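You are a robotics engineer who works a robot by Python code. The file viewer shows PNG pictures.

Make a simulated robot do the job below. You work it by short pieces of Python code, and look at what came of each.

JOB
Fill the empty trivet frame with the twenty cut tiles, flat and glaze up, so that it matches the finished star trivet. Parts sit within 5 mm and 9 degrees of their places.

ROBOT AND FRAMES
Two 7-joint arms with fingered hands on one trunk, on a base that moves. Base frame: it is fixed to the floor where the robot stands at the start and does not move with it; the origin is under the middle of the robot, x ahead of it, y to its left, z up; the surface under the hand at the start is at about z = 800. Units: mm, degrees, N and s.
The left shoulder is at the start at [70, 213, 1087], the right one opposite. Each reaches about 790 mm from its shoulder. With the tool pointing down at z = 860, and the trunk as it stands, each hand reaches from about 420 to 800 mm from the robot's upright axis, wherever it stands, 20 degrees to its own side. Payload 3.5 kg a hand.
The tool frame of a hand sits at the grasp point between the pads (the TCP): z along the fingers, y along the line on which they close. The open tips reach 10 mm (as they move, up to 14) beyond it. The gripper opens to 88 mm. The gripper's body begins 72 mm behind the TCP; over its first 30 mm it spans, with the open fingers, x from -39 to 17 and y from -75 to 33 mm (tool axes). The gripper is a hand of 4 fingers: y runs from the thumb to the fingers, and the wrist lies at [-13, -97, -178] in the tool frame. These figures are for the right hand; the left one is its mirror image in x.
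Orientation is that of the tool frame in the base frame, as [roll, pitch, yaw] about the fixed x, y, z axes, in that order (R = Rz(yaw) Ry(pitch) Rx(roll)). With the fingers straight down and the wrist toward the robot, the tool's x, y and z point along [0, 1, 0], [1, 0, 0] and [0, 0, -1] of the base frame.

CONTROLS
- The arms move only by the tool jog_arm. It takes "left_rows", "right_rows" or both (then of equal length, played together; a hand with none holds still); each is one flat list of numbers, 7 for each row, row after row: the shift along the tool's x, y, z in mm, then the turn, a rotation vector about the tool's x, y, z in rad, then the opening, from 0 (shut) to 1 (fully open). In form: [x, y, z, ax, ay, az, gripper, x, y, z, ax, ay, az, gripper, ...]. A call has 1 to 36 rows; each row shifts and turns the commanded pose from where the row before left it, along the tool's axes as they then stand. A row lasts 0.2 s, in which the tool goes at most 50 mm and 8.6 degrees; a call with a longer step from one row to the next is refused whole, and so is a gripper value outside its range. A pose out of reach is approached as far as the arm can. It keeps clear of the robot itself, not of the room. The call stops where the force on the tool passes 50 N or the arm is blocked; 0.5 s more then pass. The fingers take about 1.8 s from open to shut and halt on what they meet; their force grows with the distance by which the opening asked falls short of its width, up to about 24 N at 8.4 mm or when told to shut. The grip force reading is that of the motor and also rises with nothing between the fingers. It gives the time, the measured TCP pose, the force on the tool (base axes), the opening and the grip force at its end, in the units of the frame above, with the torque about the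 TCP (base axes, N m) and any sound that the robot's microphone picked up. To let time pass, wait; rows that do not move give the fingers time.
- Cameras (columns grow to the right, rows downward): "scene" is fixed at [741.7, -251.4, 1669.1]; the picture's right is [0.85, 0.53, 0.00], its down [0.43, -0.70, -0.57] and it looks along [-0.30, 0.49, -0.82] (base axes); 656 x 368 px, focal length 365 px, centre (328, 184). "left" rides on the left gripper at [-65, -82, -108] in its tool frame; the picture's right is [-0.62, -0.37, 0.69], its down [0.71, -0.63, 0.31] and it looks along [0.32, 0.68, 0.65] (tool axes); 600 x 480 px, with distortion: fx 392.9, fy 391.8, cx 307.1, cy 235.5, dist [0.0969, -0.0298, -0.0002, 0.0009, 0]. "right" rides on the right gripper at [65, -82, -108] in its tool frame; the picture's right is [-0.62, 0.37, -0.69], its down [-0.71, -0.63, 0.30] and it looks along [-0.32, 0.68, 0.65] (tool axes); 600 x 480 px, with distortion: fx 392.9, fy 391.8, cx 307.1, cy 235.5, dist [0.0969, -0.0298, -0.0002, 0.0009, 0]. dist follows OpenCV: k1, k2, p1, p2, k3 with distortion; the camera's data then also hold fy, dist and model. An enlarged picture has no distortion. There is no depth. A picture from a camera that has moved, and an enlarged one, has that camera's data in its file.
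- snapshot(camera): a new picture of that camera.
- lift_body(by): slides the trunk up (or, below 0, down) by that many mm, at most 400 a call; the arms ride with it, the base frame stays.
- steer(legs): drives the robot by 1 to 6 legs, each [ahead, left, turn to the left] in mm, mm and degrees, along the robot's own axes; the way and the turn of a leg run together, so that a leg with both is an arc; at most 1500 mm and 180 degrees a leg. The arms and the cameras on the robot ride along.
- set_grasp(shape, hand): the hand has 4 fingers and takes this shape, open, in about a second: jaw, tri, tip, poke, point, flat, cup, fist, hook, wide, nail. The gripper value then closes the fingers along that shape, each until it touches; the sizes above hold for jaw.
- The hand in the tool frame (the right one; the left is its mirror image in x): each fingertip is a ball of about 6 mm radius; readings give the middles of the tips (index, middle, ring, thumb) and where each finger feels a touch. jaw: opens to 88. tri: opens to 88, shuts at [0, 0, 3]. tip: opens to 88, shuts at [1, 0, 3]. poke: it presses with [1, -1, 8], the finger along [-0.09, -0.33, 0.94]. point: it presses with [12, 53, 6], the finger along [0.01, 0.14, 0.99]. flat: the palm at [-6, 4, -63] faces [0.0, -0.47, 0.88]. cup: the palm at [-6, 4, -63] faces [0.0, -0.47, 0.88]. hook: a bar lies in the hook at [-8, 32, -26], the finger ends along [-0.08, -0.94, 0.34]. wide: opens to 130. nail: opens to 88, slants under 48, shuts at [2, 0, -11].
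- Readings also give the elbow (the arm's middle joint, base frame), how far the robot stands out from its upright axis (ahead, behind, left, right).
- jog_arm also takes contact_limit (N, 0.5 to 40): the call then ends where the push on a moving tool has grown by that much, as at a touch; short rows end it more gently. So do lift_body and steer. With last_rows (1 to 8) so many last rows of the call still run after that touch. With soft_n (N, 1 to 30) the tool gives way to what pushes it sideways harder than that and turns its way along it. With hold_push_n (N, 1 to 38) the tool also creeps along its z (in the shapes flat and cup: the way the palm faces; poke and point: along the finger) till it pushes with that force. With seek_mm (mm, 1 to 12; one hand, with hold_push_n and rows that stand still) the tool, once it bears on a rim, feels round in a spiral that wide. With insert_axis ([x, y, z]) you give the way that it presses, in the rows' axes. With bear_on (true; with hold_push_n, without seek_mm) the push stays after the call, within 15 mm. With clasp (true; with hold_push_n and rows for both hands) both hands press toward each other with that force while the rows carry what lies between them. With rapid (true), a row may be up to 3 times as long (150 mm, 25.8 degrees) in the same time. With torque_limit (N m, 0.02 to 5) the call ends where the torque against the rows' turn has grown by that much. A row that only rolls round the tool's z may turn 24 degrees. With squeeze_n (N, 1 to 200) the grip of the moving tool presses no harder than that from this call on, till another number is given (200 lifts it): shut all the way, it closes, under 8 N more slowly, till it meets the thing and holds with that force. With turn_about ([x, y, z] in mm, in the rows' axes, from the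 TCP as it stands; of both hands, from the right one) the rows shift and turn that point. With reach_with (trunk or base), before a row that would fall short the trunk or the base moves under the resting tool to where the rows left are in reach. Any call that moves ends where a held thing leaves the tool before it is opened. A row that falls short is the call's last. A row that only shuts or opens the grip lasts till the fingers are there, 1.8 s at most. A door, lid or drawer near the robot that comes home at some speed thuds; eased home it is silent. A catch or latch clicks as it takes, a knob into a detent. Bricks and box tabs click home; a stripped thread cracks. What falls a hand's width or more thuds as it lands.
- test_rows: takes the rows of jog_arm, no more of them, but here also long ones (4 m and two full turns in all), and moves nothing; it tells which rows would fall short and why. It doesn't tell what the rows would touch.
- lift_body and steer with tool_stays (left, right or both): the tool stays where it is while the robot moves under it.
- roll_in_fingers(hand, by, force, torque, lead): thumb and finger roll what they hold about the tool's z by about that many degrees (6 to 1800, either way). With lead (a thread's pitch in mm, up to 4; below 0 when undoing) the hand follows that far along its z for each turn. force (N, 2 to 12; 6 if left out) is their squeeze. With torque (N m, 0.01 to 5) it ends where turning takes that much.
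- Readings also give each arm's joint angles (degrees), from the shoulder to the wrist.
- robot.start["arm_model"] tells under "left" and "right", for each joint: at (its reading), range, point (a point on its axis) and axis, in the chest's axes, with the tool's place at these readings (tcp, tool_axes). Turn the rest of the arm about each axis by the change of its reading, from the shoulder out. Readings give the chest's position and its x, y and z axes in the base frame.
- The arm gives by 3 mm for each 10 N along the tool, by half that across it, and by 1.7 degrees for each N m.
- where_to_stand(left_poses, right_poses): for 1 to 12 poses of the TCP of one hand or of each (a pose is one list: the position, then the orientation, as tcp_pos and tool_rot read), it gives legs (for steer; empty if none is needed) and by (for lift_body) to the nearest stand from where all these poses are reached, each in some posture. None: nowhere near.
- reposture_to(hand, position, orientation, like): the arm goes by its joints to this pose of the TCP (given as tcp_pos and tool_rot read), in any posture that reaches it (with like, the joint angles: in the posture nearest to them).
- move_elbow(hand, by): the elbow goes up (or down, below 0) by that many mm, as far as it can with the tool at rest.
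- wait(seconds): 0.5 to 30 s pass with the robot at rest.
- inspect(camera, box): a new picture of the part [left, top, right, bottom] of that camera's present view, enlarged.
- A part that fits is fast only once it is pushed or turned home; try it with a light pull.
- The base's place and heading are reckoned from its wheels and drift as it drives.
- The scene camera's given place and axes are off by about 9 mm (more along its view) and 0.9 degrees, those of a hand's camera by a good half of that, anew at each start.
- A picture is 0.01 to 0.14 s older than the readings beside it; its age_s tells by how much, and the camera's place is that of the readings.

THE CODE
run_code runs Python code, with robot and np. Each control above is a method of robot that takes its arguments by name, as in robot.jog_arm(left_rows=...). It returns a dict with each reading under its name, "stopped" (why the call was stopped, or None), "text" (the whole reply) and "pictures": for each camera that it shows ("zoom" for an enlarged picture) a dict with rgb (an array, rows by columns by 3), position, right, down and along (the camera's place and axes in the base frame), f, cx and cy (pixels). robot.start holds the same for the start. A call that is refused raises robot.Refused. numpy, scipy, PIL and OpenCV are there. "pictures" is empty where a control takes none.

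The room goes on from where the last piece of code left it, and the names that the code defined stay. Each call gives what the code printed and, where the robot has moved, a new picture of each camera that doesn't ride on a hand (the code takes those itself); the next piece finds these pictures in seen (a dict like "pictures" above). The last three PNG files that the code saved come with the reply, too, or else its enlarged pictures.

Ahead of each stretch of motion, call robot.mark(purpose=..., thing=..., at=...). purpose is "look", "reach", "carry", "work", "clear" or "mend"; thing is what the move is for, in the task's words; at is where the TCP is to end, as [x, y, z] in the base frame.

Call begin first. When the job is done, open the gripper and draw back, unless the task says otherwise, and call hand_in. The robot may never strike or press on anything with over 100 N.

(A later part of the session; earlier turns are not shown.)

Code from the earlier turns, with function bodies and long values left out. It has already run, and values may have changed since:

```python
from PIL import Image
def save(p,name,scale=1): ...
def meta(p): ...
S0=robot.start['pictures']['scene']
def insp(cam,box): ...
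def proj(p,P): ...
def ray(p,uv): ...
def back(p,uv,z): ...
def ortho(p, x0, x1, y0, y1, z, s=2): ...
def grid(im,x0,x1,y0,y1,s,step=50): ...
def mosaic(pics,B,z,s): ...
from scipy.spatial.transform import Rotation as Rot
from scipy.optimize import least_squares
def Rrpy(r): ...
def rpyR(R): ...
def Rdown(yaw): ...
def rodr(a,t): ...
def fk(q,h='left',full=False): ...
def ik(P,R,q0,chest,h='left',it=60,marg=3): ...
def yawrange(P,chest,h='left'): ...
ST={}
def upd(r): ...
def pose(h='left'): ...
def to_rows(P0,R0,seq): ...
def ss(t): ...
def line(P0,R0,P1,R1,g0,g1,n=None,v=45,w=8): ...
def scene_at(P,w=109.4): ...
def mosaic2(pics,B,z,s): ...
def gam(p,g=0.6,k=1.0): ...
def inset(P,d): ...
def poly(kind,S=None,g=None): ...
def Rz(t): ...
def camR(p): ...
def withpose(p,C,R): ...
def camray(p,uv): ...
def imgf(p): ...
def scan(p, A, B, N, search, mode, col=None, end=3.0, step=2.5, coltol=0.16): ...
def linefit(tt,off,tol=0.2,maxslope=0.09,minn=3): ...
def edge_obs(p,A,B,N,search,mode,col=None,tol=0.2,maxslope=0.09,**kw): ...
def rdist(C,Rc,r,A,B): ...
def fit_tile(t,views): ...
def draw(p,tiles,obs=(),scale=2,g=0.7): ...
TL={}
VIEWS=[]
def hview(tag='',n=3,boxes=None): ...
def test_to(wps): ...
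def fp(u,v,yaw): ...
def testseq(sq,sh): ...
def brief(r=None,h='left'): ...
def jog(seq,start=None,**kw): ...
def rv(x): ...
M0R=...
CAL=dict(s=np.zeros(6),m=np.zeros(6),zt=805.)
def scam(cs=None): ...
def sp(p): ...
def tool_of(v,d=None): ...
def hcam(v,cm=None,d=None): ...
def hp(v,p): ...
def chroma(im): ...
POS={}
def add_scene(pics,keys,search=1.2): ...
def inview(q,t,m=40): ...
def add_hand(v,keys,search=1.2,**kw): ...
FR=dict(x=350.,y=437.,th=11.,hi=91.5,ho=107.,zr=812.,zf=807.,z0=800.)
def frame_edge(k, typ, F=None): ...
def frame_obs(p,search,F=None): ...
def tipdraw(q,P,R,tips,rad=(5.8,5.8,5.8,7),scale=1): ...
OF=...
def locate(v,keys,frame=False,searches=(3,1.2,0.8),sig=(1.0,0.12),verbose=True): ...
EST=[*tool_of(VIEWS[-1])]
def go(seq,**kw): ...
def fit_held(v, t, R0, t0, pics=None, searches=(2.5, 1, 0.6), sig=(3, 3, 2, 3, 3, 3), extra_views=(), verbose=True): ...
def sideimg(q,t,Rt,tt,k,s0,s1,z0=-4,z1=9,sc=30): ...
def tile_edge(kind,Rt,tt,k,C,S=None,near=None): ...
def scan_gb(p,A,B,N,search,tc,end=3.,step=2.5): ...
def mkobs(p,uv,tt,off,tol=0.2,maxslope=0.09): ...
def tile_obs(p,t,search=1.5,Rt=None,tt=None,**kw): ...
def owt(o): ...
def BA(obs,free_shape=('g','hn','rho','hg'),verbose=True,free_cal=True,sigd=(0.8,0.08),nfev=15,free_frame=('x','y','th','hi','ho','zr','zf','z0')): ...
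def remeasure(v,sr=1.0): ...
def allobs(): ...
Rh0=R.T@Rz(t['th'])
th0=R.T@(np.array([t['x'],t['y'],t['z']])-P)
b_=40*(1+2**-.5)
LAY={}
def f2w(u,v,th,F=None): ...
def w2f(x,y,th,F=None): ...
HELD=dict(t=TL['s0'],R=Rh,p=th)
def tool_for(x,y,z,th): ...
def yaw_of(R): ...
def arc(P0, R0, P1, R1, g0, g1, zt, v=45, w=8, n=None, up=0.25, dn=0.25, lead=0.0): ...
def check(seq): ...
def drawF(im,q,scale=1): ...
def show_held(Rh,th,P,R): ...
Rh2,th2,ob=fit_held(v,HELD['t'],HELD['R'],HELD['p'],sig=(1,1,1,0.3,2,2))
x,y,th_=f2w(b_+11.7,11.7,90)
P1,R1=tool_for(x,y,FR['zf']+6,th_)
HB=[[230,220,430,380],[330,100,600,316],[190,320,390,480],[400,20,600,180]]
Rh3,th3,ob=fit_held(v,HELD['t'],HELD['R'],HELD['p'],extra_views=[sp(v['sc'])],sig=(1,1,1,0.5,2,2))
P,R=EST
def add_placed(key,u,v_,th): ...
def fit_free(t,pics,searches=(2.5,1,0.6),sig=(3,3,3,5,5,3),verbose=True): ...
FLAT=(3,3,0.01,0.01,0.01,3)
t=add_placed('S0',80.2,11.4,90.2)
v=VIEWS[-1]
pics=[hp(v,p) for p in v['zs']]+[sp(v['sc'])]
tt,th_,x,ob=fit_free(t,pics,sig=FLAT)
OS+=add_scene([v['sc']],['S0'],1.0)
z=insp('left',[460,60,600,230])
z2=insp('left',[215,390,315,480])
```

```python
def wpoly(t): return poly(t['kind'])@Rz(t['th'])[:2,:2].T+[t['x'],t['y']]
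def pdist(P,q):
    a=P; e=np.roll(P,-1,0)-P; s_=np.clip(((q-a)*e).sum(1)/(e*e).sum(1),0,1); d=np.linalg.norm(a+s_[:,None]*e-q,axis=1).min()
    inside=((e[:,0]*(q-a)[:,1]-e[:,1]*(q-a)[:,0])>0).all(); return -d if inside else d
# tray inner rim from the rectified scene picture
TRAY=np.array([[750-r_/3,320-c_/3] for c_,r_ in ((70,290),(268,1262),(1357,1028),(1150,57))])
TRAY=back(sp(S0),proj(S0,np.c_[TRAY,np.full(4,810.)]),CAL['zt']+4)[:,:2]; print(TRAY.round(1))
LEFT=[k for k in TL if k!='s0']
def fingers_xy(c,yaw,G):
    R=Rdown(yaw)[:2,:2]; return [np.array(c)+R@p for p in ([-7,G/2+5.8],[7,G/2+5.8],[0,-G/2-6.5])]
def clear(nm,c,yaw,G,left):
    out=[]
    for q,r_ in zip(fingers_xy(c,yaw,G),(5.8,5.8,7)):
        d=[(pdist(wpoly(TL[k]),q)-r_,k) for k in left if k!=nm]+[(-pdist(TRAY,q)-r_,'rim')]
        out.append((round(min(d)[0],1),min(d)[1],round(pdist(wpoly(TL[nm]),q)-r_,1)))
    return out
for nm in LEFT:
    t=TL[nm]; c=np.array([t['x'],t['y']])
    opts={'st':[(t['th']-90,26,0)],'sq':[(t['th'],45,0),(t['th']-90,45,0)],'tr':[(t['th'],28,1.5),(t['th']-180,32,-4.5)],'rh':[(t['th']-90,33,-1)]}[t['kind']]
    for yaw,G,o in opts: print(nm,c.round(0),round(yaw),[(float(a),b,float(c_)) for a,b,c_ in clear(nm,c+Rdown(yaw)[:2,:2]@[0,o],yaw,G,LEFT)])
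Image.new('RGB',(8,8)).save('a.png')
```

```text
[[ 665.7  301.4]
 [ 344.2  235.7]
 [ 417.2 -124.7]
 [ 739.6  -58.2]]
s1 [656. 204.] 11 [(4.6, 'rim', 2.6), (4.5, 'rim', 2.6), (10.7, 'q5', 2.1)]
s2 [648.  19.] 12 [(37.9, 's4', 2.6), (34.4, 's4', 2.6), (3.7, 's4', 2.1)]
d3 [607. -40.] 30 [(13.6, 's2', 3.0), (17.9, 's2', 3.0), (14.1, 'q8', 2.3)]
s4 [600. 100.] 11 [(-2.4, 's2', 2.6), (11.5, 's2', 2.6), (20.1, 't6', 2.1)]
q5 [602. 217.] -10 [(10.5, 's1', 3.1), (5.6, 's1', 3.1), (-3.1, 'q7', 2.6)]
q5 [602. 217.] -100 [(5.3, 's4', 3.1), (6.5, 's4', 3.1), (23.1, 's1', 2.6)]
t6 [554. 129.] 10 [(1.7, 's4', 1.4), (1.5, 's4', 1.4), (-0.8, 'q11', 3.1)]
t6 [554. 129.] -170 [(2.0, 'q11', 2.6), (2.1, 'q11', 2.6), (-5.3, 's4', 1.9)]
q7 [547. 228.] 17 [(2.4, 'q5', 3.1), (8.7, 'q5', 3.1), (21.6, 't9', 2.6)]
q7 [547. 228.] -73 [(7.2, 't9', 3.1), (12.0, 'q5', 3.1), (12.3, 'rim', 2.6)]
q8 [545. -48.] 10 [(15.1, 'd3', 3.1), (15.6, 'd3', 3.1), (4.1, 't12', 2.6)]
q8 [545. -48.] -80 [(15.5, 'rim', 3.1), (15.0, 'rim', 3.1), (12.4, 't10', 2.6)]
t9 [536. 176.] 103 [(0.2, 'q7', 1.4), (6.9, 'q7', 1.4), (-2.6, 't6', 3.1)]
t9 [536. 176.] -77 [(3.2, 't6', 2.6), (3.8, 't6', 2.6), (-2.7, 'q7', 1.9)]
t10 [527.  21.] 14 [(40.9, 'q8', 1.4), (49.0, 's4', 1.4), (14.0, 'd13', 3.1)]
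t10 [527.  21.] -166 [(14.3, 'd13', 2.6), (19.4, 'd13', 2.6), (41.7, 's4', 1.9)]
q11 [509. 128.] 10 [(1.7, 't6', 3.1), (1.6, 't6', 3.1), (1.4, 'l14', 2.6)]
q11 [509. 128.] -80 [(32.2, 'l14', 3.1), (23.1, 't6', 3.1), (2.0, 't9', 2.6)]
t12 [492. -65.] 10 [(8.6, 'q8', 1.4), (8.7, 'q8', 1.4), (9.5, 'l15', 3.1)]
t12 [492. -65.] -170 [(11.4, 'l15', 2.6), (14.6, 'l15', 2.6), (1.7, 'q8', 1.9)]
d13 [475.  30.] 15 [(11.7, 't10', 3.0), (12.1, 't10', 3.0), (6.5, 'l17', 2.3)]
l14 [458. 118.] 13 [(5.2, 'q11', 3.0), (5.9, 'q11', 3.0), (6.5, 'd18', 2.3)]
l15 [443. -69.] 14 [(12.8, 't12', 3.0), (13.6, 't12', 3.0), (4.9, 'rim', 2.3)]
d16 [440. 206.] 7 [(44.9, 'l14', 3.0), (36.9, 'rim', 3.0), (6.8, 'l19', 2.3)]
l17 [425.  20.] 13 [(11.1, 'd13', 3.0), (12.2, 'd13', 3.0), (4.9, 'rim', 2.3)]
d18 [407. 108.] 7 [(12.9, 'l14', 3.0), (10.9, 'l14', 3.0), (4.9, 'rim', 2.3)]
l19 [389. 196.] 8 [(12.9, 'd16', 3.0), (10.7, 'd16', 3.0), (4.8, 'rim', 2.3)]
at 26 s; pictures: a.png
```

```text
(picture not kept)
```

```python
PLACED=['S0']
ZB=[[230,220,430,380],[330,60,600,276],[190,320,390,480],[380,240,600,416],[380,340,555,480],[200,60,420,236]]
def look(tag,keys,frame=False,boxes=None,sc=True,searches=(3.5,1.5,0.8),verbose=True):
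    v=hview(tag,boxes=boxes or ZB); v['keys']=list(keys); v['frame']=frame
    if sc: v['sc']=scene_at(EST[0]-[0,0,10])
    # start from the mean of both readings
    v['d']=np.r_[((v['C']-v['Rc']@M0R.T@np.array([-64.4,-81.8,-108.4]))-v['P'])/2,0,0,0]
    locate(v,keys,frame=frame,searches=searches,verbose=verbose); P,R=tool_of(v)
    if verbose: print('   err vs cmd',(P-EST[0]).round(2),np.degrees(Rot.from_matrix(R@EST[1].T).as_rotvec()).round(2))
    EST[:]=P,R; return v
def pic(v,name='a.png'):
    Image.fromarray(np.hstack([np.pad(gam(v['sc']),((0,112),(0,0),(0,0))),gam(v['full'])])).save(name)
def grasp_pose(nm,dyaw,off,hb):
    t=TL[nm]; R=Rdown(t['th']+dyaw); return np.array([t['x'],t['y'],CAL['zt']+hb])+R@np.array([off[0],off[1],0]),R
def approach(nm,dyaw,off,G,hb,thing,zt=850,g0=None,lead=0.0):
    global GR
    GR=dict(nm=nm,dyaw=dyaw,off=off,G=G,hb=hb,thing=thing)
    P1,R1=grasp_pose(nm,dyaw,off,hb); g0=ST['left_finger_gap']/88 if g0 is None else g0
    seq=arc(*EST,P1+[0,0,13],R1,g0,G/88,max(zt,EST[0][2]),lead=lead)
    if not check(seq+[(P1,R1,G/88)] if len(seq)<36 else seq): return None
    robot.mark(purpose='reach',thing=thing,at=[float(x) for x in P1])
    go(seq); v=look('hov_'+nm,LEFT); return v
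EST[:]=tool_of(VIEWS[-1])
v=approach('s2',-90,(1.0,-0.6),26,12.3,'second red border strip',g0=0.31); pic(v)
print([(o['key'],o['k'],o['near'],o['n'],o['res'].round(2).tolist()) for o in v['obs']])
```

```text
t 30.8 stop None P [645.6, 20.8, 834.3] rot [179.9, 0.2, 102.4] F [0.0, -0.8, 0.3] gap 28.3 gf 0.2 tips [-7.1, 20.2, 2.6] [0.1, -19.7, 2.7] q [110.7, -13.4, 4.7, 73.4, 15.3, -2.4, 21.4]
hov_s2 true [644.49  19.36 836.67] [179.91   0.25 102.23] d [-1.11 -1.44  2.37 -0.05 -0.   -0.17] sd [0.09 0.12 0.18 0.09 0.11 0.05] n 23 med 0.181
   err vs cmd [-2.52 -0.61  2.97] [-0.22 -0.14 -0.19]
[('s2', 1, 1, 16, [-0.35, -0.4]), ('s2', 3, 0, 31, [-0.16, -0.22]), ('s2', 1, 2, 17, [-0.11, -0.15]), ('s2', 1, 1, 10, [0.01, -0.01]), ('s2', 3, 0, 23, [0.03, -0.06]), ('s2', 1, 2, 14, [-0.19, -0.22]), ('d3', 2, 0, 3, [-0.35, -0.27]), ('s2', 0, 0, 3, [-0.09, -0.1]), ('s2', 1, 1, 14, [0.18, 0.09]), ('s2', 3, 0, 8, [-0.25, -0.27]), ('s2', 1, 2, 19, [-0.05, -0.1]), ('s4', 1, 1, 12, [0.23, 0.2]), ('s4', 2, 1, 6, [-0.21, -0.24]), ('s4', 3, 0, 30, [0.1, 0.07]), ('s4', 2, 2, 6, [-0.35, -0.38]), ('s2', 1, 1, 10, [-0.37, -0.39]), ('s2', 1, 2, 18, [-0.13, -0.16]), ('d3', 0, 1, 3, [0.28, 0.35]), ('d3', 2, 0, 12, [-0.29, -0.02]), ('d3', 3, 0, 10, [-0.24, -0.04]), ('d3', 0, 1, 6, [-0.25, 0.15]), ('d3', 3, 0, 11, [-0.18, 0.03]), ('s2', 3, 0, 3, [-0.02, -0.03])]
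at 31 s; pictures: scene, a.png
```

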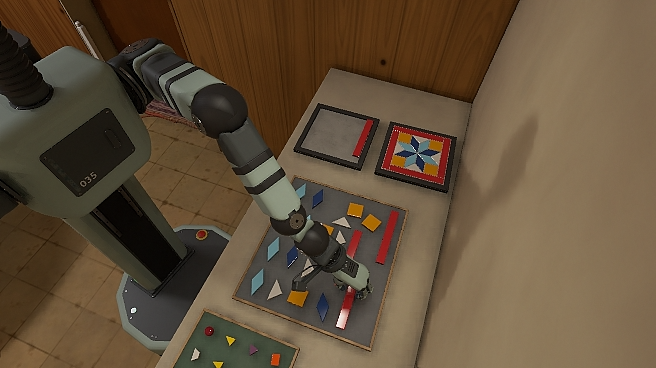

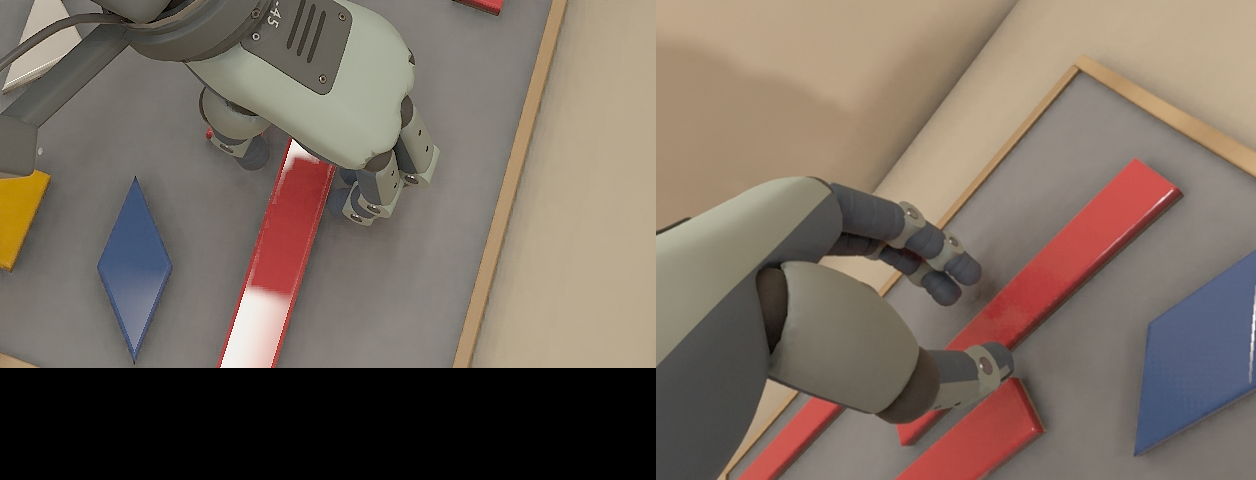

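```python
def refine(v,verbose=False,n=2,**kw):
    for it in range(n):
        if it: remeasure(v,0.8)
        BA(allobs(),verbose=verbose and it==n-1,**kw)
    r=np.abs(np.array([o['res'] for o in v['obs'] if o.get('near',0)!=1])); P,R=tool_of(v)
    print('   refined',P.round(2),'d',v['d'].round(2),'med',np.median(r).round(3),'max',r.max().round(2)); EST[:]=P,R
refine(v,True)
print(np.round([TL['s2'][k] for k in ('x','y','th')],2), 'touch0 z-zt',tool_of(VIEWS[5])[0][2]-CAL['zt'])
ims=[]
for w in (VIEWS[5],v):
    tips=np.array([[-7,19.5,2.6],[7.1,19.2,2.7],[21.8,-6.3,-47],[0,-19.8,2.4]]); print(w['tips'].tolist())
    ims.append(tipdraw(hp(w,w['zs'][0]),*tool_of(w),tips,rad=(5.5,5.5,5.5,6.5))[:478])
Image.fromarray(np.hstack(ims)).save('a.png')
```

```text
n 385 med [np.float64(0.027), np.float64(0.135), np.float64(0.04)] p90 0.251 cost 214.8
 s [-7.43  8.03  1.06 -0.1  -0.94 -0.53] m [-3.18 -2.09 -2.35 -0.57 -0.24 -0.18] zt 808.17
 sd [1.33 1.56 1.1  0.04 0.06 0.06 1.46 0.9  0.65 0.09 0.05 0.07 0.74 0.05 0.18 0.25 0.16 1.02 1.46 0.07 0.08 0.1  0.73 0.73 0.75]
  {'a': 40.0, 'g': 1.2, 'W': 22.0, 'T': 8.0, 'rho': 0.92, 'hn': 7.85, 'hg': 3.01} {'x': 366.49, 'y': 440.92, 'th': 11.58, 'hi': 91.06, 'ho': 107.02, 'zr': 816.86, 'zf': 811.9, 'z0': 805.37}
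   refined [644.95  20.07 835.86] d [-0.65 -0.73  1.56  0.04  0.03 -0.04] med 0.058 max 0.27
[647.65  19.81 102.44] touch0 z-zt 10.287928002926833
[[-7.0, 19.2, 2.3], [7.2, 18.5, 2.7], [21.8, -6.3, -47.0], [-0.4, -19.5, 2.3]]
[[-7.1, 20.2, 2.6], [6.5, 19.4, 2.5], [21.2, -5.4, -45.8], [0.1, -19.7, 2.7]]
at 31 s; pictures: a.png
```

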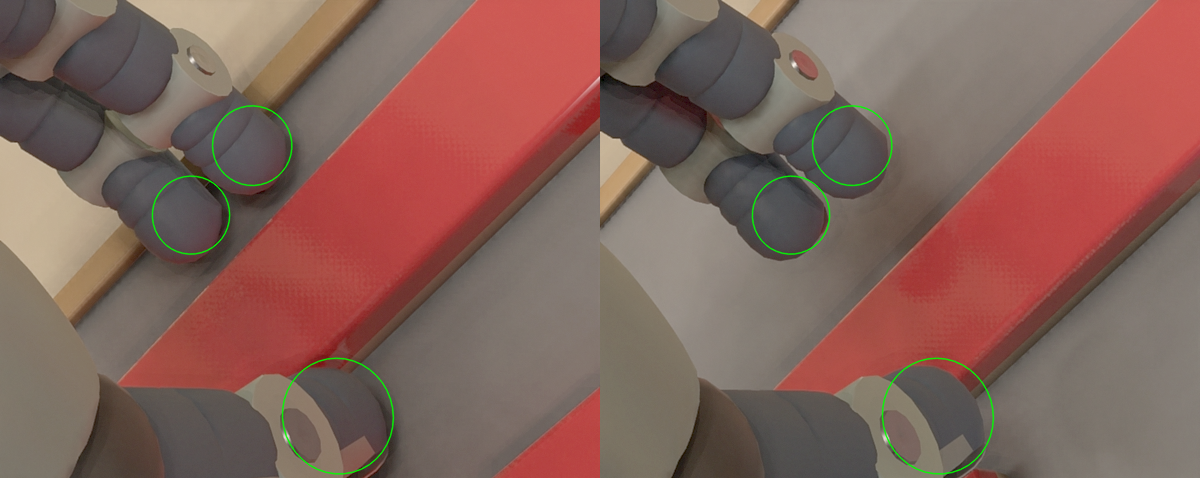

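```python
MPRI=[np.array([-4.6,-2,-2.4]),np.array([0.4,0.7,0.5])]
refine(v,n=1); print(CAL['m'].round(2),'touch0 z-zt',tool_of(VIEWS[5])[0][2]-CAL['zt'])
def grasp(sq=5,lift=(3,9,16,22),dest=None):
    global HELD
    g=GR['G']/88; P1,R1=grasp_pose(GR['nm'],GR['dyaw'],GR['off'],GR['hb']); P0,R0=EST
    seq=[(np.r_[P1[:2]+(P0[:2]-P1[:2])*0.2,P0[2]-3],R1,g),(P1+[0,0,4],R1,g),(P1+[0,0,1],R1,g),(P1,R1,g),(P1,R1,g),(P1,R1,0)]
    go(seq,squeeze_n=sq)
    t=TL[GR['nm']]; HELD=dict(t=t,R=R1.T@Rz(t['th']),p=R1.T@(np.array([t['x'],t['y'],t['z']])-P1)); HELD['R0'],HELD['p0']=HELD['R'],HELD['p']
    LEFT.remove(GR['nm'])
    return P1,R1
def held_update(v,sig=(2,2,1,1,2,3),use_sc=True,verbose=True):
    Rh,th,ob=fit_held(v,HELD['t'],HELD['R'],HELD['p'],extra_views=[sp(v['sc'])] if use_sc else (),sig=sig,verbose=verbose)
    HELD.update(R=Rh,p=th,obs=ob); e=np.degrees(Rot.from_matrix(HELD['R0'].T@Rh).as_rotvec())
    if verbose: print('   since grasp: dp',(th-HELD['p0']).round(2),'drot',e.round(2))
GR['off']=(0,-0.6)
P1,R1=grasp()
v=look('cl_s2',LEFT); held_update(v)
robot.mark(purpose='carry',thing='second red border strip',at=[291,414,828])
go([(P1+[0,0,z],R1,0) for z in (3,9,16,22)])
v=look('lift_s2',LEFT); held_update(v)
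Image.fromarray(np.hstack([gam(VIEWS[-2]['zs'][0])[:478],gam(v['zs'][0])[:478]])).save('a.png')
```

```text
refined [644.92  20.08 835.87] d [-0.68 -0.72  1.57  0.03  0.03 -0.04] med 0.058 max 0.26
[-4.57 -2.05 -2.36 -0.59 -0.24 -0.19] touch0 z-zt 10.254023176026635
t 32.9 stop None P [649.3, 18.3, 820.1] rot [179.9, 0.2, 102.4] F [-0.7, -0.7, 1.0] gap 17.4 gf 4.9 tips [-7.7, 13.5, 4.6] [0.1, -18.2, 2.1] q [107.8, -13.6, 4.3, 70.5, 15.5, -2.3, 21.3]
   > left_mean force: [0.34, 0.01, 0.75]
   > left_touch: [[-7.3, 8.1, 4.0], [8.7, 8.1, 3.4], -, [0.2, -13.1, 4.0]]
cl_s2 true [647.79  18.   821.78] [179.9    0.15 102.33] d [-1.51 -0.3   1.68  0.05  0.01 -0.07] sd [0.11 0.15 0.28 0.11 0.12 0.06] n 11 med 0.079
   err vs cmd [ 0.39 -0.36  1.26] [-0.13 -0.13 -0.11]
held: t [-0.71 -1.45 13.08] dx [-0.71  2.05 -0.78 -0.87 -0.78  0.01] sd [0.09 0.09 0.1  0.38 0.09 0.07] n 16 med 0.044
   since grasp: dp [-0.71 -2.05  0.78] drot [-0.87 -0.78  0.01]
t 34.2 stop stopped in row 4 (left hand): the held thing left the tool; the commanded pose is now the measured one P [648.3, 20.7, 830.0] rot [179.9, 0.2, 102.4] F [0.1, -0.6, 1.3] gap 4.7 gf 0.1 tips [-8.3, 6.5, 2.9] [-0.4, -10.7, 2.6] q [109.5, -13.4, 4.6, 71.8, 15.4, -2.7, 21.1]
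   > stopped in row 4 (left hand): the held thing left the tool; the commanded pose is now the measured one
lift_s2 true [647.91  19.36 831.34] [179.96   0.2  102.36] d [-0.39 -1.34  1.34 -0.01  0.06 -0.04] sd [0.11 0.15 0.32 0.11 0.12 0.06] n 10 med 0.102
   err vs cmd [-0.39 -1.34  1.34] [-0.01  0.06 -0.04]
held: t [-0.46 -3.15 13.11] dx [ 0.26  1.7  -0.01 -0.1   0.06 -2.79] sd [0.15 0.2  0.99 0.99 1.97 0.24] n 3 med 0.038
   since grasp: dp [-0.46 -3.75  0.81] drot [-0.95 -0.74 -2.78]
at 34 s; pictures: scene, a.png
```

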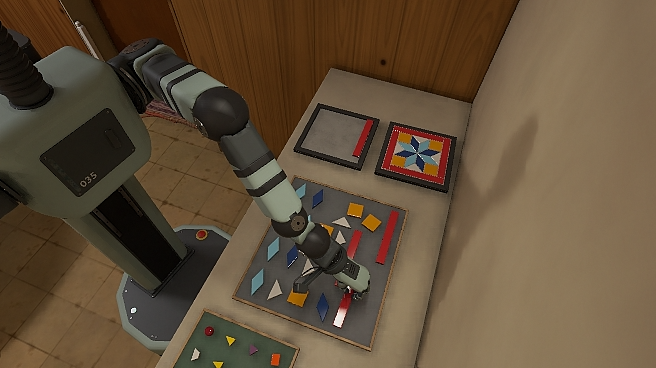

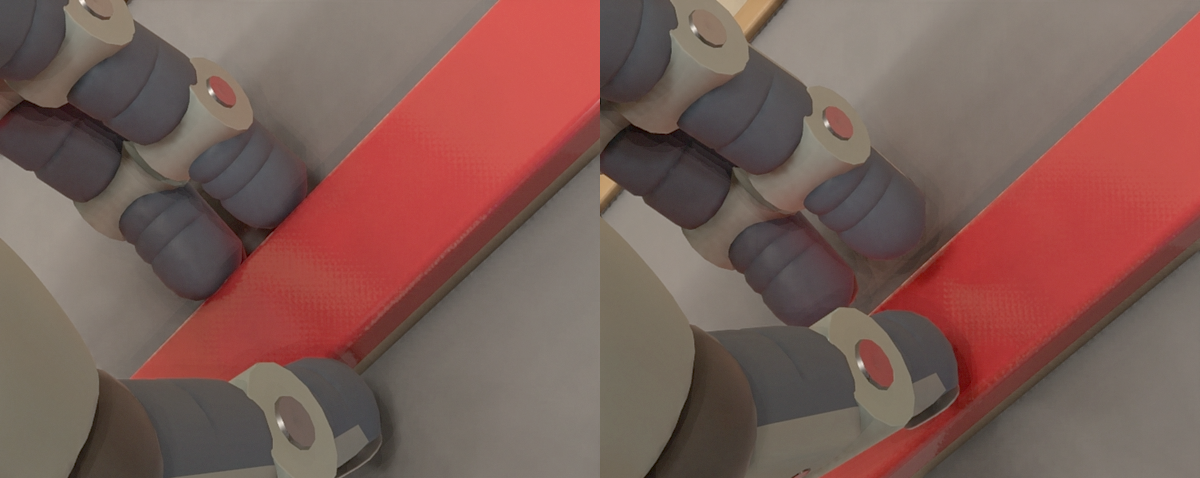

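```python
v=VIEWS[-1]; t=dict(TL['s2']); t['name']='s2b'; t['x']-=1.5
pics=[hp(v,p) for p in v['zs']]
tt,th_,x,ob=fit_free(t,pics,sig=FLAT,searches=(4,2,1,0.7)); t.update(x=tt[0],y=tt[1],th=th_)
TL['s2b']=POS['s2b']=t; LEFT.append('s2b'); v['keys']=list(LEFT); remeasure(v); refine(v)
print([(o['key'],o['k'],o['near'],o['n'],o['res'].round(2).tolist()) for o in v['obs']]); print(np.round([t['x'],t['y'],t['th']],2),np.round([TL['s2'][k] for k in ('x','y','th')],2))
print('closed view z-zt',tool_of(VIEWS[-2])[0][2]-CAL['zt'])
print(clear('s2b',[t['x'],t['y']],t['th']-90,26,LEFT))
Image.fromarray(draw(hp(v,v['full']),[TL[k] for k in LEFT],scale=1.3)).save('a.png')
```

```text
s2b uvth [644.17  17.47  99.73] dz,tilt [ 0. -0.  0.] sd [0.09 0.04 0.01 0.01 0.01 0.05] n 13 med 0.109
   refined [648.36  20.02 830.38] d [ 0.06 -0.68  0.38  0.02  0.01 -0.04] med 0.029 max 0.17
[('s2b', 1, 1, 13, [-0.25, -0.24]), ('s2b', 3, 0, 22, [-0.03, -0.09]), ('s2b', 1, 2, 19, [0.0, 0.0]), ('s2b', 1, 1, 10, [0.18, 0.16]), ('s2b', 2, 0, 6, [-0.03, -0.01]), ('s2b', 3, 0, 20, [0.06, -0.02]), ('s2b', 1, 2, 11, [-0.03, -0.03]), ('s1', 1, 2, 3, [0.01, -0.03]), ('s4', 1, 1, 8, [0.5, 0.52]), ('s4', 2, 1, 4, [-0.48, -0.47]), ('s4', 3, 0, 26, [0.01, 0.01]), ('s4', 1, 2, 9, [-0.12, -0.12]), ('s4', 2, 2, 6, [-0.15, -0.17]), ('s2b', 0, 0, 6, [-0.03, -0.04]), ('s2b', 1, 1, 18, [-0.61, -0.56]), ('s2b', 3, 0, 3, [-0.01, 0.02]), ('s2b', 1, 2, 35, [0.0, 0.03]), ('d3', 2, 0, 12, [0.0, 0.08]), ('d3', 3, 0, 8, [-0.09, -0.05]), ('s2b', 1, 1, 19, [-0.24, -0.24]), ('s2b', 3, 0, 6, [-0.05, -0.07]), ('s2b', 1, 2, 22, [0.01, 0.0]), ('d3', 0, 1, 5, [0.34, 0.45]), ('d3', 3, 0, 13, [-0.08, -0.05])]
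[644.04  18.05  99.71] [648.04  18.46 102.47]
closed view z-zt 12.873785720750561
[(np.float64(34.2), 's4', np.float64(2.6)), (np.float64(30.9), 's4', np.float64(2.6)), (np.float64(2.1), 's4', np.float64(2.1))]
at 34 s; pictures: a.png
```

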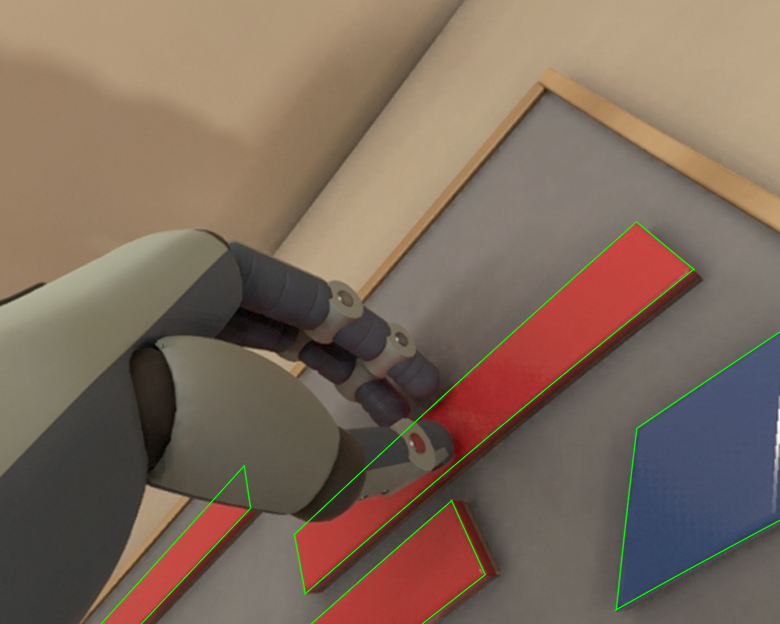

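```python
OS=[o for o in OS if o['key'] not in ('s2','d3','s4')]
refine(v,n=1)
def grasp(sq=5,pre=None,up=0.5):
    global HELD
    g=GR['G']/88; P1,R1=grasp_pose(GR['nm'],GR['dyaw'],GR['off'],10.3); P0,R0=EST
    seq=list(pre) if pre else [(np.r_[P1[:2],P0[2]-2],R1,g)]
    seq+=[(P1+[0,0,z],R1,g) for z in (6,3,1.5,0,-1,-2)]+[(P1+[0,0,-2+up],R1,g),(P1+[0,0,-2+up],R1,0)]
    go(seq,squeeze_n=sq,contact_limit=2,last_rows=2)
    P1=P1+[0,0,up]; EST[:]=P1,R1
    t=TL[GR['nm']]; HELD=dict(t=t,R=R1.T@Rz(t['th']),p=R1.T@(np.array([t['x'],t['y'],t['z']])-P1)); HELD['R0'],HELD['p0']=HELD['R'],HELD['p']
    LEFT.remove(GR['nm'])
    return P1,R1
GR.update(nm='s2b',off=(0,0.3))
P1,R1=grasp_pose('s2b',-90,GR['off'],10.3); g=26/88
robot.mark(purpose='mend',thing='second red border strip',at=[float(x) for x in P1])
P0,R0=EST
pre=[(np.r_[(P0[:2]+P1[:2])/2,P0[2]+0.5],R1,g),(np.r_[P1[:2],P0[2]+0.5],R1,g),(np.r_[P1[:2],P0[2]],R1,g),(np.r_[P1[:2],P0[2]-1],R1,g)]
grasp(pre=pre)
v=look('cl_s2b',LEFT); held_update(v); print('hb',EST[0][2]-CAL['zt'])
Image.fromarray(gam(v['zs'][0])).save('a.png')
```

```text
refined [648.42  20.27 830.2 ] d [ 0.12 -0.43  0.2   0.01  0.    0.  ] med 0.015 max 0.09
t 37.8 stop None P [643.9, 17.5, 818.0] rot [180.0, 0.1, 99.7] F [0.6, -0.1, 0.3] gap 17.5 gf 5.3 tips [-7.4, 13.5, 3.3] [-0.4, -16.5, 2.3] q [108.3, -13.3, 4.1, 72.2, 13.6, -0.8, 19.2]
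   > left_touch: [[-7.5, 8.6, 2.7], [8.3, 10.3, 2.8], -, [-0.2, -10.6, 1.7]]
   > a touch in row 10; it went on from row 11
cl_s2b true [643.98  17.61 818.87] [-179.99    0.18   99.72] d [ 0.08  0.11  0.87 -0.09  0.    0.02] sd [0.11 0.14 0.26 0.11 0.12 0.06] n 13 med 0.072
   err vs cmd [-0.47 -0.84 -0.01] [-0.18 -0.02 -0.01]
held: t [ 0.94 -0.05 10.55] dx [ 0.94 -0.25  0.25 -0.85 -0.24 -1.23] sd [0.09 0.08 0.08 0.37 0.08 0.07] n 16 med 0.044
   since grasp: dp [ 0.94  0.25 -0.25] drot [-0.85 -0.24 -1.23]
hb 10.792004575454143
at 38 s; pictures: scene, a.png
```

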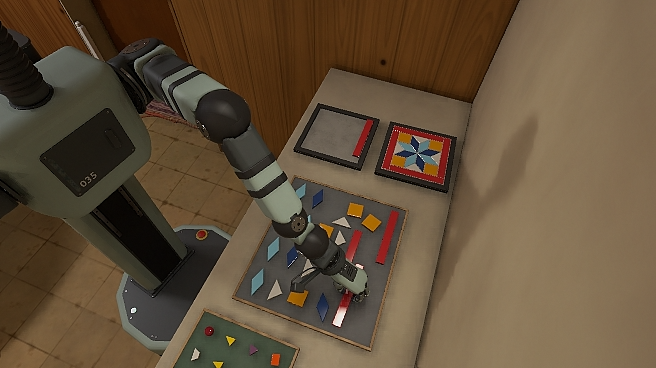

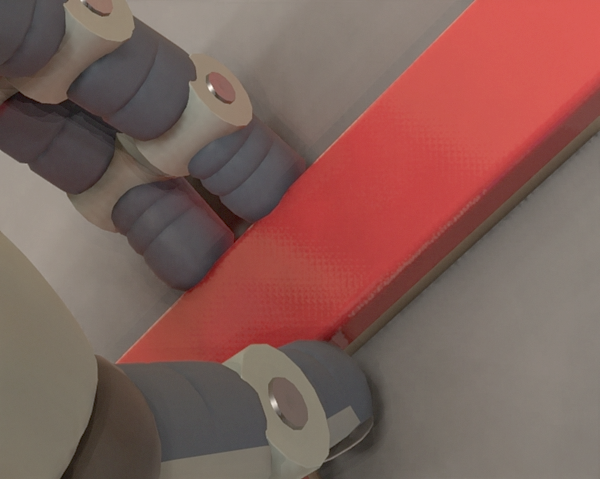

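```python
def carry(key,u,v_,th,thing,zh=13.5,zt=862,via=None):
    global TG
    TG=dict(key=key,u=u,v=v_,th=th,thing=thing)
    x,y,t_=f2w(u,v_,th); P1,R1=tool_for(x,y,FR['zf']+zh,t_); P0,R0=EST
    seq=[(P0+[0,0,z],R0,0) for z in (3,9)]; seq+=arc(P0+[0,0,9],R0,P1,R1,0,0,zt,up=0.22,dn=0.3)
    print('yaw',round(yaw_of(R0),1),'->',round(yaw_of(R1),1),'rows',len(seq))
    if not check(seq): return None
    robot.mark(purpose='carry',thing=thing,at=[float(P1[0]),float(P1[1]),float(P1[2]-8)])
    r=go(seq)
    v=look('hov_'+key,PLACED,frame=True); return v
def status():
    print('   tile at',show_held(HELD['R'],HELD['p'],*EST),'aim',np.round([TG['u'],TG['v'],TG['th']],2))
HELD['R']=HELD['R']@rv([0.8,0,0])
v=carry('S2',-(b_+11.4),-11.5,90,'second red border strip')
refine(v,n=1); held_update(v); status(); pic(v)
print([(o['key'],o['k'],o.get('typ',o.get('near')),o['n'],o['res'].round(2).tolist()) for o in v['obs']])
```

```text
yaw 9.7 -> 12.8 rows 20
t 42.9 stop None P [292.0, 409.9, 838.3] rot [-179.9, 0.3, 102.7] F [-0.8, 0.5, -0.5] gap 17.1 gf 4.9 tips [-7.5, 14.8, 3.8] [-0.2, -14.6, 1.3] q [143.8, 48.4, -61.0, 118.9, -44.7, 15.2, -60.1]
   > left_touch: [[-8.0, 9.8, 4.5], [8.3, 9.5, 4.3], -, [0.6, -11.0, 2.4]]
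hov_S2 true [291.97 410.33 838.37] [-179.6     0.27  102.62] d [-0.03  0.43  0.07 -0.03  0.3  -0.08] sd [0.17 0.1  0.34 0.08 0.08 0.05] n 16 med 0.076
   err vs cmd [ 0.65 -1.28  2.31] [-0.09  0.34 -0.18]
   refined [291.69 410.12 838.56] d [-0.31  0.22  0.26  0.01  0.16 -0.07] med 0.071 max 0.14
held: t [ 1.36 -0.34 10.72] dx [ 0.42  0.31 -0.17  2.25 -0.9   0.2 ] sd [0.09 0.06 0.07 0.32 0.07 0.06] n 16 med 0.032
   since grasp: dp [ 1.36 -0.04 -0.08] drot [ 2.19 -1.18 -1.03]
   tile at (array([-79.49, -12.43,  89.98]), np.float64(16.2), array([ 2.45, -0.89])) aim [-79.68 -11.5   90.  ]
[('S0', 1, 1, 29, [-0.07, 0.2]), ('S0', 2, 1, 4, [-0.08, -0.08]), ('S0', 3, 0, 42, [-0.06, -0.0]), ('S0', 1, 2, 35, [-0.08, 0.03]), ('F', 2, 'it', 10, [-0.12, -0.1]), ('F', 2, 'it', 7, [-0.11, -0.07]), ('F', 3, 'ib', 29, [0.03, 0.05]), ('F', 3, 'ot', 27, [-0.13, -0.05]), ('F', 2, 'it', 24, [-0.04, -0.13]), ('F', 2, 'ob', 14, [0.09, 0.11]), ('F', 2, 'it', 12, [-0.1, -0.08]), ('F', 2, 'ob', 22, [0.11, 0.14]), ('F', 2, 'ob', 9, [0.12, 0.13]), ('F', 0, 'ot', 22, [-0.06, 0.03]), ('F', 3, 'ib', 20, [0.05, 0.05]), ('F', 3, 'ot', 4, [-0.04, -0.03])]
at 43 s; pictures: scene, a.png
```

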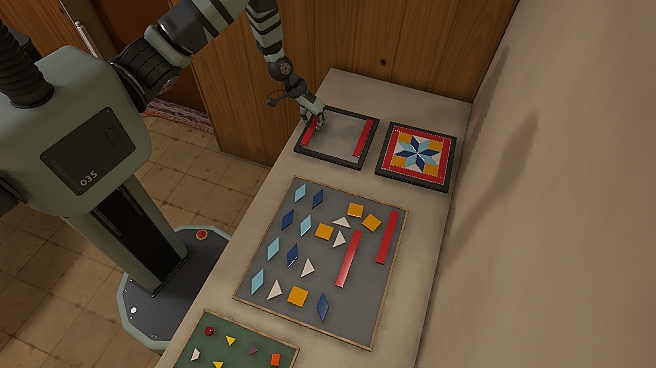

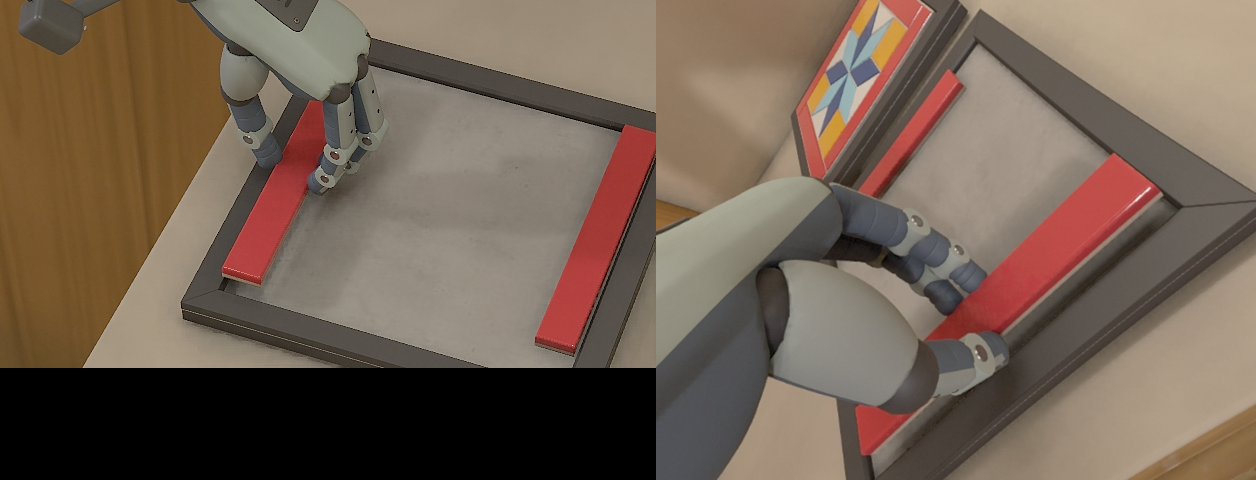

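```python
def owt(o): return min(1,np.sqrt(o['n']/10))*{0:1,1:0.25,2:0.9}[int(o.get('near',0))]*(0.3 if o.get('typ')=='it' else 1)
refine(v,n=1); held_update(v,verbose=False); status()
def lower(zrel,level=1.0):
    x,y,t_=f2w(TG['u'],TG['v'],TG['th']); P0,R0=EST
    # turn the tile level (by the share 'level') and to its heading
    R1=Rz(t_)@HELD['R'].T; e=Rot.from_matrix(R1@R0.T).as_rotvec(); e[:2]*=level; R1=Rot.from_rotvec(e).as_matrix()@R0
    P1=np.array([x,y,FR['zf']+zrel])-R1@HELD['p']; dz=P0[2]-P1[2]
    if dz>5: seq=[(np.r_[P1[:2],P0[2]-dz*0.25],R1,0),(P1+[0,0,dz*0.4],R1,0),(P1+[0,0,dz*0.12],R1,0),(P1,R1,0)]
    else: seq=[(np.r_[P1[:2],P0[2]-dz*0.4],R1,0),(P1,R1,0)]
    go(seq); v=look('low_'+TG['key'],PLACED,frame=True); held_update(v,sig=(1,1,1,1,1,2)); status(); return v
v=lower(5.0); pic(v)
```

```text
refined [291.72 410.11 838.07] d [-0.28  0.21 -0.23  0.03  0.08 -0.07] med 0.041 max 0.5
   tile at (array([-79.65, -12.44,  89.94]), np.float64(15.78), array([ 2.75, -0.82])) aim [-79.68 -11.5   90.  ]
t 44.1 stop None P [291.2, 413.3, 827.5] rot [177.4, 0.7, 102.6] F [-0.5, 0.2, 3.2] gap 16.1 gf 4.5 tips [-6.6, 13.1, 4.0] [-0.2, -14.6, 1.3] q [143.6, 52.6, -61.0, 117.4, -47.4, 16.4, -63.6]
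   > left_touch: [[-7.4, 10.1, 3.8], [8.3, 10.1, 3.3], -, [-0.7, -14.1, 5.6]]
low_S2 true [291.39 412.15 827.88] [177.38   0.67 102.55] d [ 0.19 -1.15  0.38  0.03 -0.01 -0.05] sd [0.08 0.08 0.14 0.08 0.04 0.05] n 14 med 0.028
   err vs cmd [0.4  1.08 0.57] [ 0.45  0.05 -0.09]
held: t [ 1.57 -0.57 10.18] dx [ 0.2   0.3   0.13  0.11  0.25 -1.13] sd [0.08 0.06 0.07 0.32 0.07 0.06] n 16 med 0.037
   since grasp: dp [ 1.57 -0.27 -0.62] drot [ 2.7  -0.83 -2.2 ]
   tile at (array([-79.37, -10.24,  88.79]), np.float64(5.71), array([ 0.08, -0.2 ])) aim [-79.68 -11.5   90.  ]
at 44 s; pictures: scene, a.png
```

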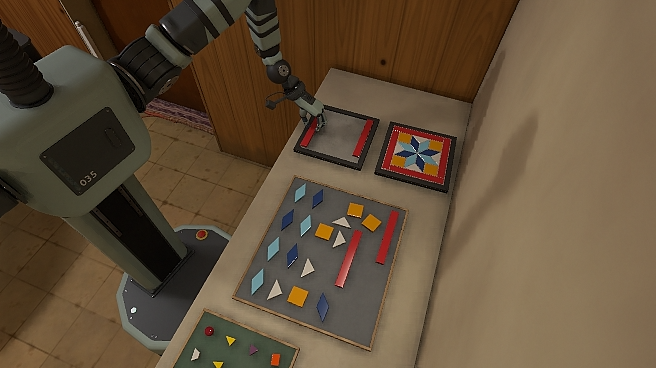

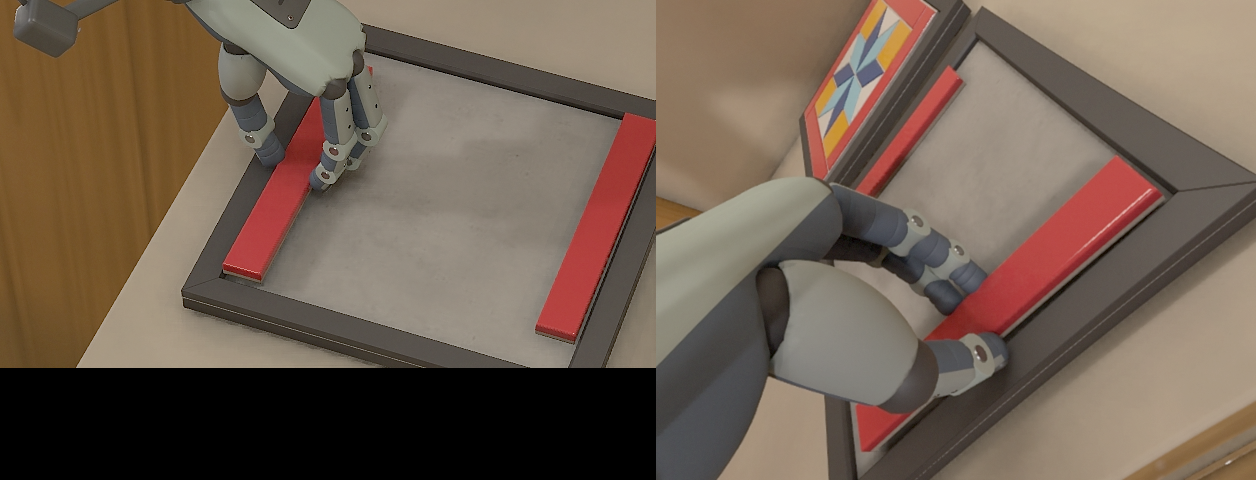

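```python
P,R=EST; go([(P+[0,0,1.2],R,0)])
v=look('low2_S2',PLACED,frame=True); held_update(v,sig=(1,1,1,1,1,2)); status(); Image.fromarray(gam(v['zs'][0])).save('a.png')
```

```text
t 44.3 stop None P [291.3, 413.3, 827.5] rot [177.6, 0.7, 102.6] F [0.4, 1.1, 4.2] gap 15.9 gf 5.2 tips [-6.6, 13.1, 4.0] [-0.2, -14.6, 1.3] q [143.6, 52.6, -61.0, 117.4, -47.3, 16.4, -63.6]
   > left_touch: [[-7.0, 9.8, 3.9], [8.4, 10.3, 2.3], -, [-1.2, -14.0, 6.6]]
low2_S2 true [291.43 412.23 828.03] [177.47   0.71 102.54] d [ 0.13 -1.07  0.53  0.02 -0.13 -0.06] sd [0.08 0.08 0.14 0.08 0.04 0.05] n 13 med 0.022
   err vs cmd [ 0.04  0.08 -1.05] [-0.05  0.08 -0.02]
held: t [ 1.54 -0.52 10.29] dx [-0.03 -0.06 -0.11 -0.28 -0.06  0.13] sd [0.08 0.06 0.07 0.32 0.07 0.07] n 16 med 0.038
   since grasp: dp [ 1.54 -0.22 -0.51] drot [ 2.42 -0.88 -2.08]
   tile at (array([-79.27, -10.2 ,  88.9 ]), np.float64(5.75), array([-0.11, -0.22])) aim [-79.68 -11.5   90.  ]
at 44 s; pictures: scene, a.png
```

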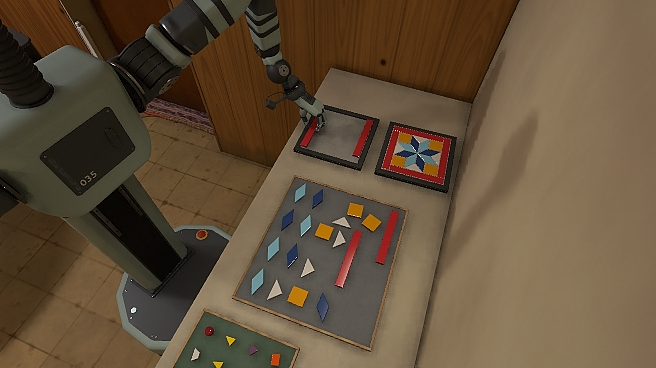

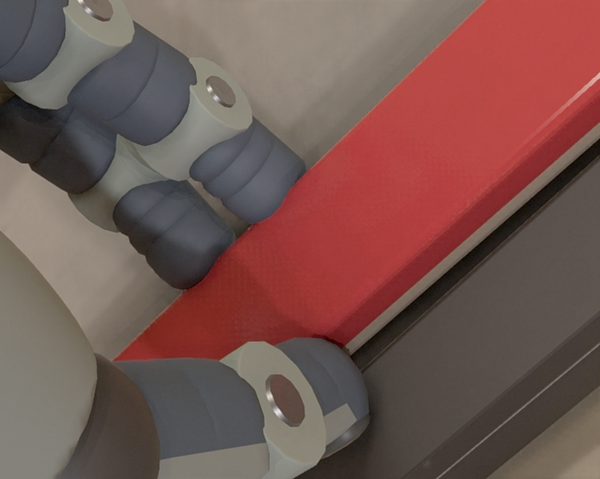

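```python
VIEWS[-1]['skip']=True
r=upd(robot.wait(seconds=0.5)); brief(r)
v=look('low3_S2',PLACED,frame=True); held_update(v,sig=(1,1,1,1,1,2)); status(); Image.fromarray(gam(v['zs'][0])).save('a.png')
```

```text
t 44.8 stop None P [291.3, 413.3, 827.5] rot [177.6, 0.7, 102.6] F [0.0, 0.4, 2.8] gap 15.8 gf 4.9 tips [-6.6, 13.1, 4.0] [-0.2, -14.6, 1.3] q [143.6, 52.6, -61.0, 117.4, -47.3, 16.4, -63.6]
   > left_mean force: [0.17, 0.77, 3.47]
   > left_touch: [[-7.5, 10.0, 3.7], [7.8, 10.4, 3.1], -, [-0.6, -13.3, 6.1]]
low3_S2 true [291.43 412.23 828.01] [177.47   0.69 102.53] d [ 0.13 -1.07  0.51  0.03 -0.12 -0.07] sd [0.08 0.08 0.14 0.08 0.04 0.05] n 14 med 0.022
   err vs cmd [-0.01  0.   -0.03] [ 0.01  0.01 -0.01]
held: t [ 1.54 -0.52 10.28] dx [-0.   -0.01  0.01 -0.05 -0.    0.01] sd [0.08 0.06 0.07 0.32 0.07 0.07] n 16 med 0.042
   since grasp: dp [ 1.54 -0.22 -0.52] drot [ 2.37 -0.88 -2.07]
   tile at (array([-79.27, -10.2 ,  88.9 ]), np.float64(5.73), array([-0.16, -0.24])) aim [-79.68 -11.5   90.  ]
at 45 s; pictures: scene, a.png
```

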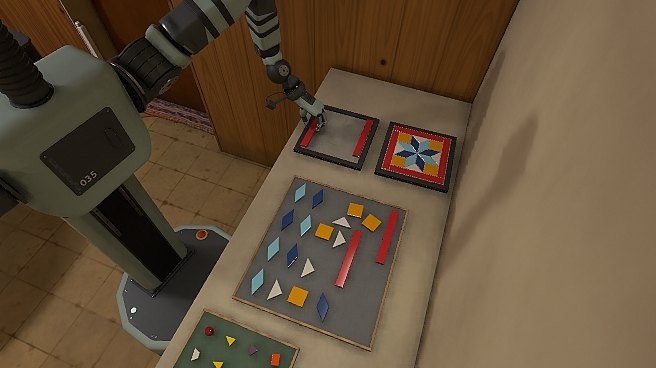

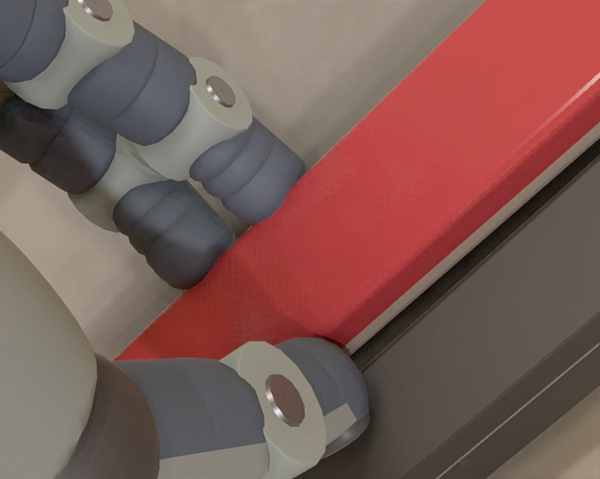

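```python
VIEWS[-1]['skip']=True
def aim(z,level=0.0,yawk=1.0):
    x,y,t_=f2w(TG['u'],TG['v'],TG['th']); P0,R0=EST
    R1=Rz(t_)@HELD['R'].T; e=Rot.from_matrix(R1@R0.T).as_rotvec(); e[:2]*=level; e[2]*=yawk; R1=Rot.from_rotvec(e).as_matrix()@R0
    return np.array([x,y,FR['zf']+z])-R1@HELD['p'],R1
P1,R1=aim(9.5); P0,R0=EST
go([(P0+[0,0,3],R0,0),(P1+[0,0,3],R1,0),(P1+[0,0,1],R1,0),(P1,R1,0),(P1,R1,0)])
v=look('low4_S2',PLACED,frame=True); held_update(v,sig=(1,1,1,1,1,2)); status(); Image.new('RGB',(8,8)).save('a.png')
```

```text
t 46.0 stop None P [289.5, 410.8, 830.3] rot [177.1, 0.9, 104.0] F [0.2, -0.2, -0.8] gap 15.6 gf 4.8 tips [-6.6, 13.1, 4.0] [0.4, -15.8, 3.2] q [144.2, 52.2, -61.7, 118.6, -47.7, 17.5, -63.1]
   > left_touch: [[-6.2, 10.3, 3.6], [7.8, 10.1, 2.9], -, [-0.3, -10.8, 3.0]]
low4_S2 true [290.95 411.27 830.88] [177.08   0.85 103.88] d [ 1.45  0.47  0.58  0.05 -0.   -0.12] sd [0.08 0.08 0.14 0.08 0.04 0.04] n 14 med 0.019
   err vs cmd [-0.36  0.4  -0.9 ] [-0.06 -0.42  0.26]
held: t [ 1.25 -0.73 10.37] dx [-0.3   0.2  -0.1  -0.55 -0.11  1.35] sd [0.09 0.07 0.07 0.33 0.08 0.07] n 16 med 0.048
   since grasp: dp [ 1.25 -0.43 -0.43] drot [ 1.81 -1.01 -0.73]
   tile at (array([-80.09, -11.36,  91.61]), np.float64(8.5), array([-1.11, -0.19])) aim [-79.68 -11.5   90.  ]
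at 46 s; pictures: scene, a.png
```

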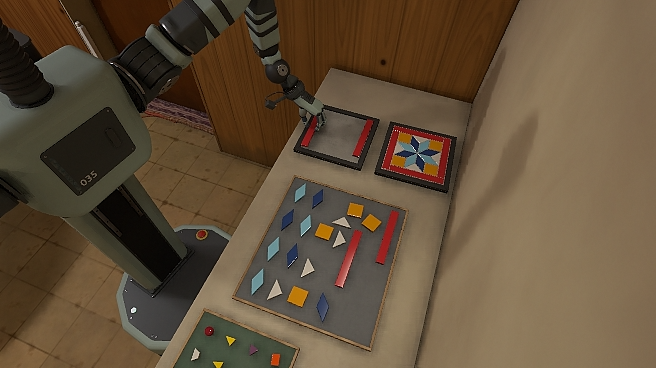

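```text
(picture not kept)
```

```python
P1,R1=aim(6.6); P0,R0=EST
go([(P1+[0,0,1.5],R1,0),(P1,R1,0),(P1,R1,0)])
v=look('low5_S2',PLACED,frame=True); held_update(v,sig=(1,1,1,1,1,2)); status(); Image.new('RGB',(8,8)).save('a.png')
```

```text
t 46.7 stop None P [290.5, 411.7, 829.0] rot [177.2, 1.0, 102.5] F [-0.5, -0.4, -0.4] gap 15.6 gf 4.7 tips [-6.6, 13.1, 4.0] [0.4, -15.8, 3.2] q [143.8, 52.6, -61.5, 117.8, -48.2, 16.3, -64.1]
   > left_touch: [[-7.5, 10.1, 3.7], [7.3, 10.6, 3.1], -, [-0.1, -11.0, 3.5]]
low5_S2 true [291.   411.02 829.21] [177.18   0.95 102.35] d [ 0.5  -0.68  0.21  0.06 -0.01 -0.15] sd [0.09 0.09 0.14 0.08 0.04 0.05] n 13 med 0.024
   err vs cmd [-0.35 -0.18  0.23] [-0.12  0.07  0.07]
held: t [ 1.26 -0.71 10.41] dx [ 0.01 -0.03 -0.03 -0.06  0.02  0.02] sd [0.08 0.07 0.07 0.32 0.08 0.07] n 16 med 0.044
   since grasp: dp [ 1.26 -0.41 -0.39] drot [ 1.75 -1.   -0.71]
   tile at (array([-80.05, -11.61,  90.09]), np.float64(6.8), array([-1.08, -0.07])) aim [-79.68 -11.5   90.  ]
at 47 s; pictures: scene, a.png
```

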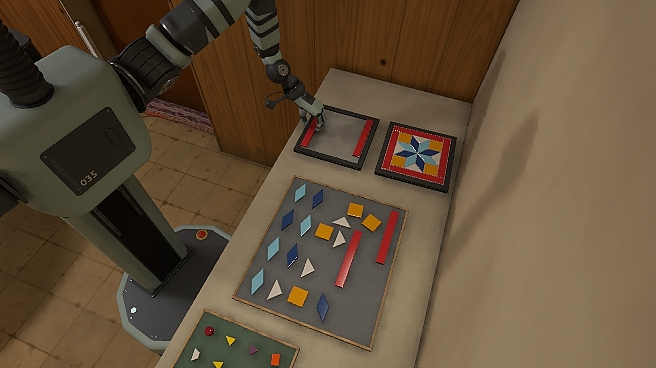

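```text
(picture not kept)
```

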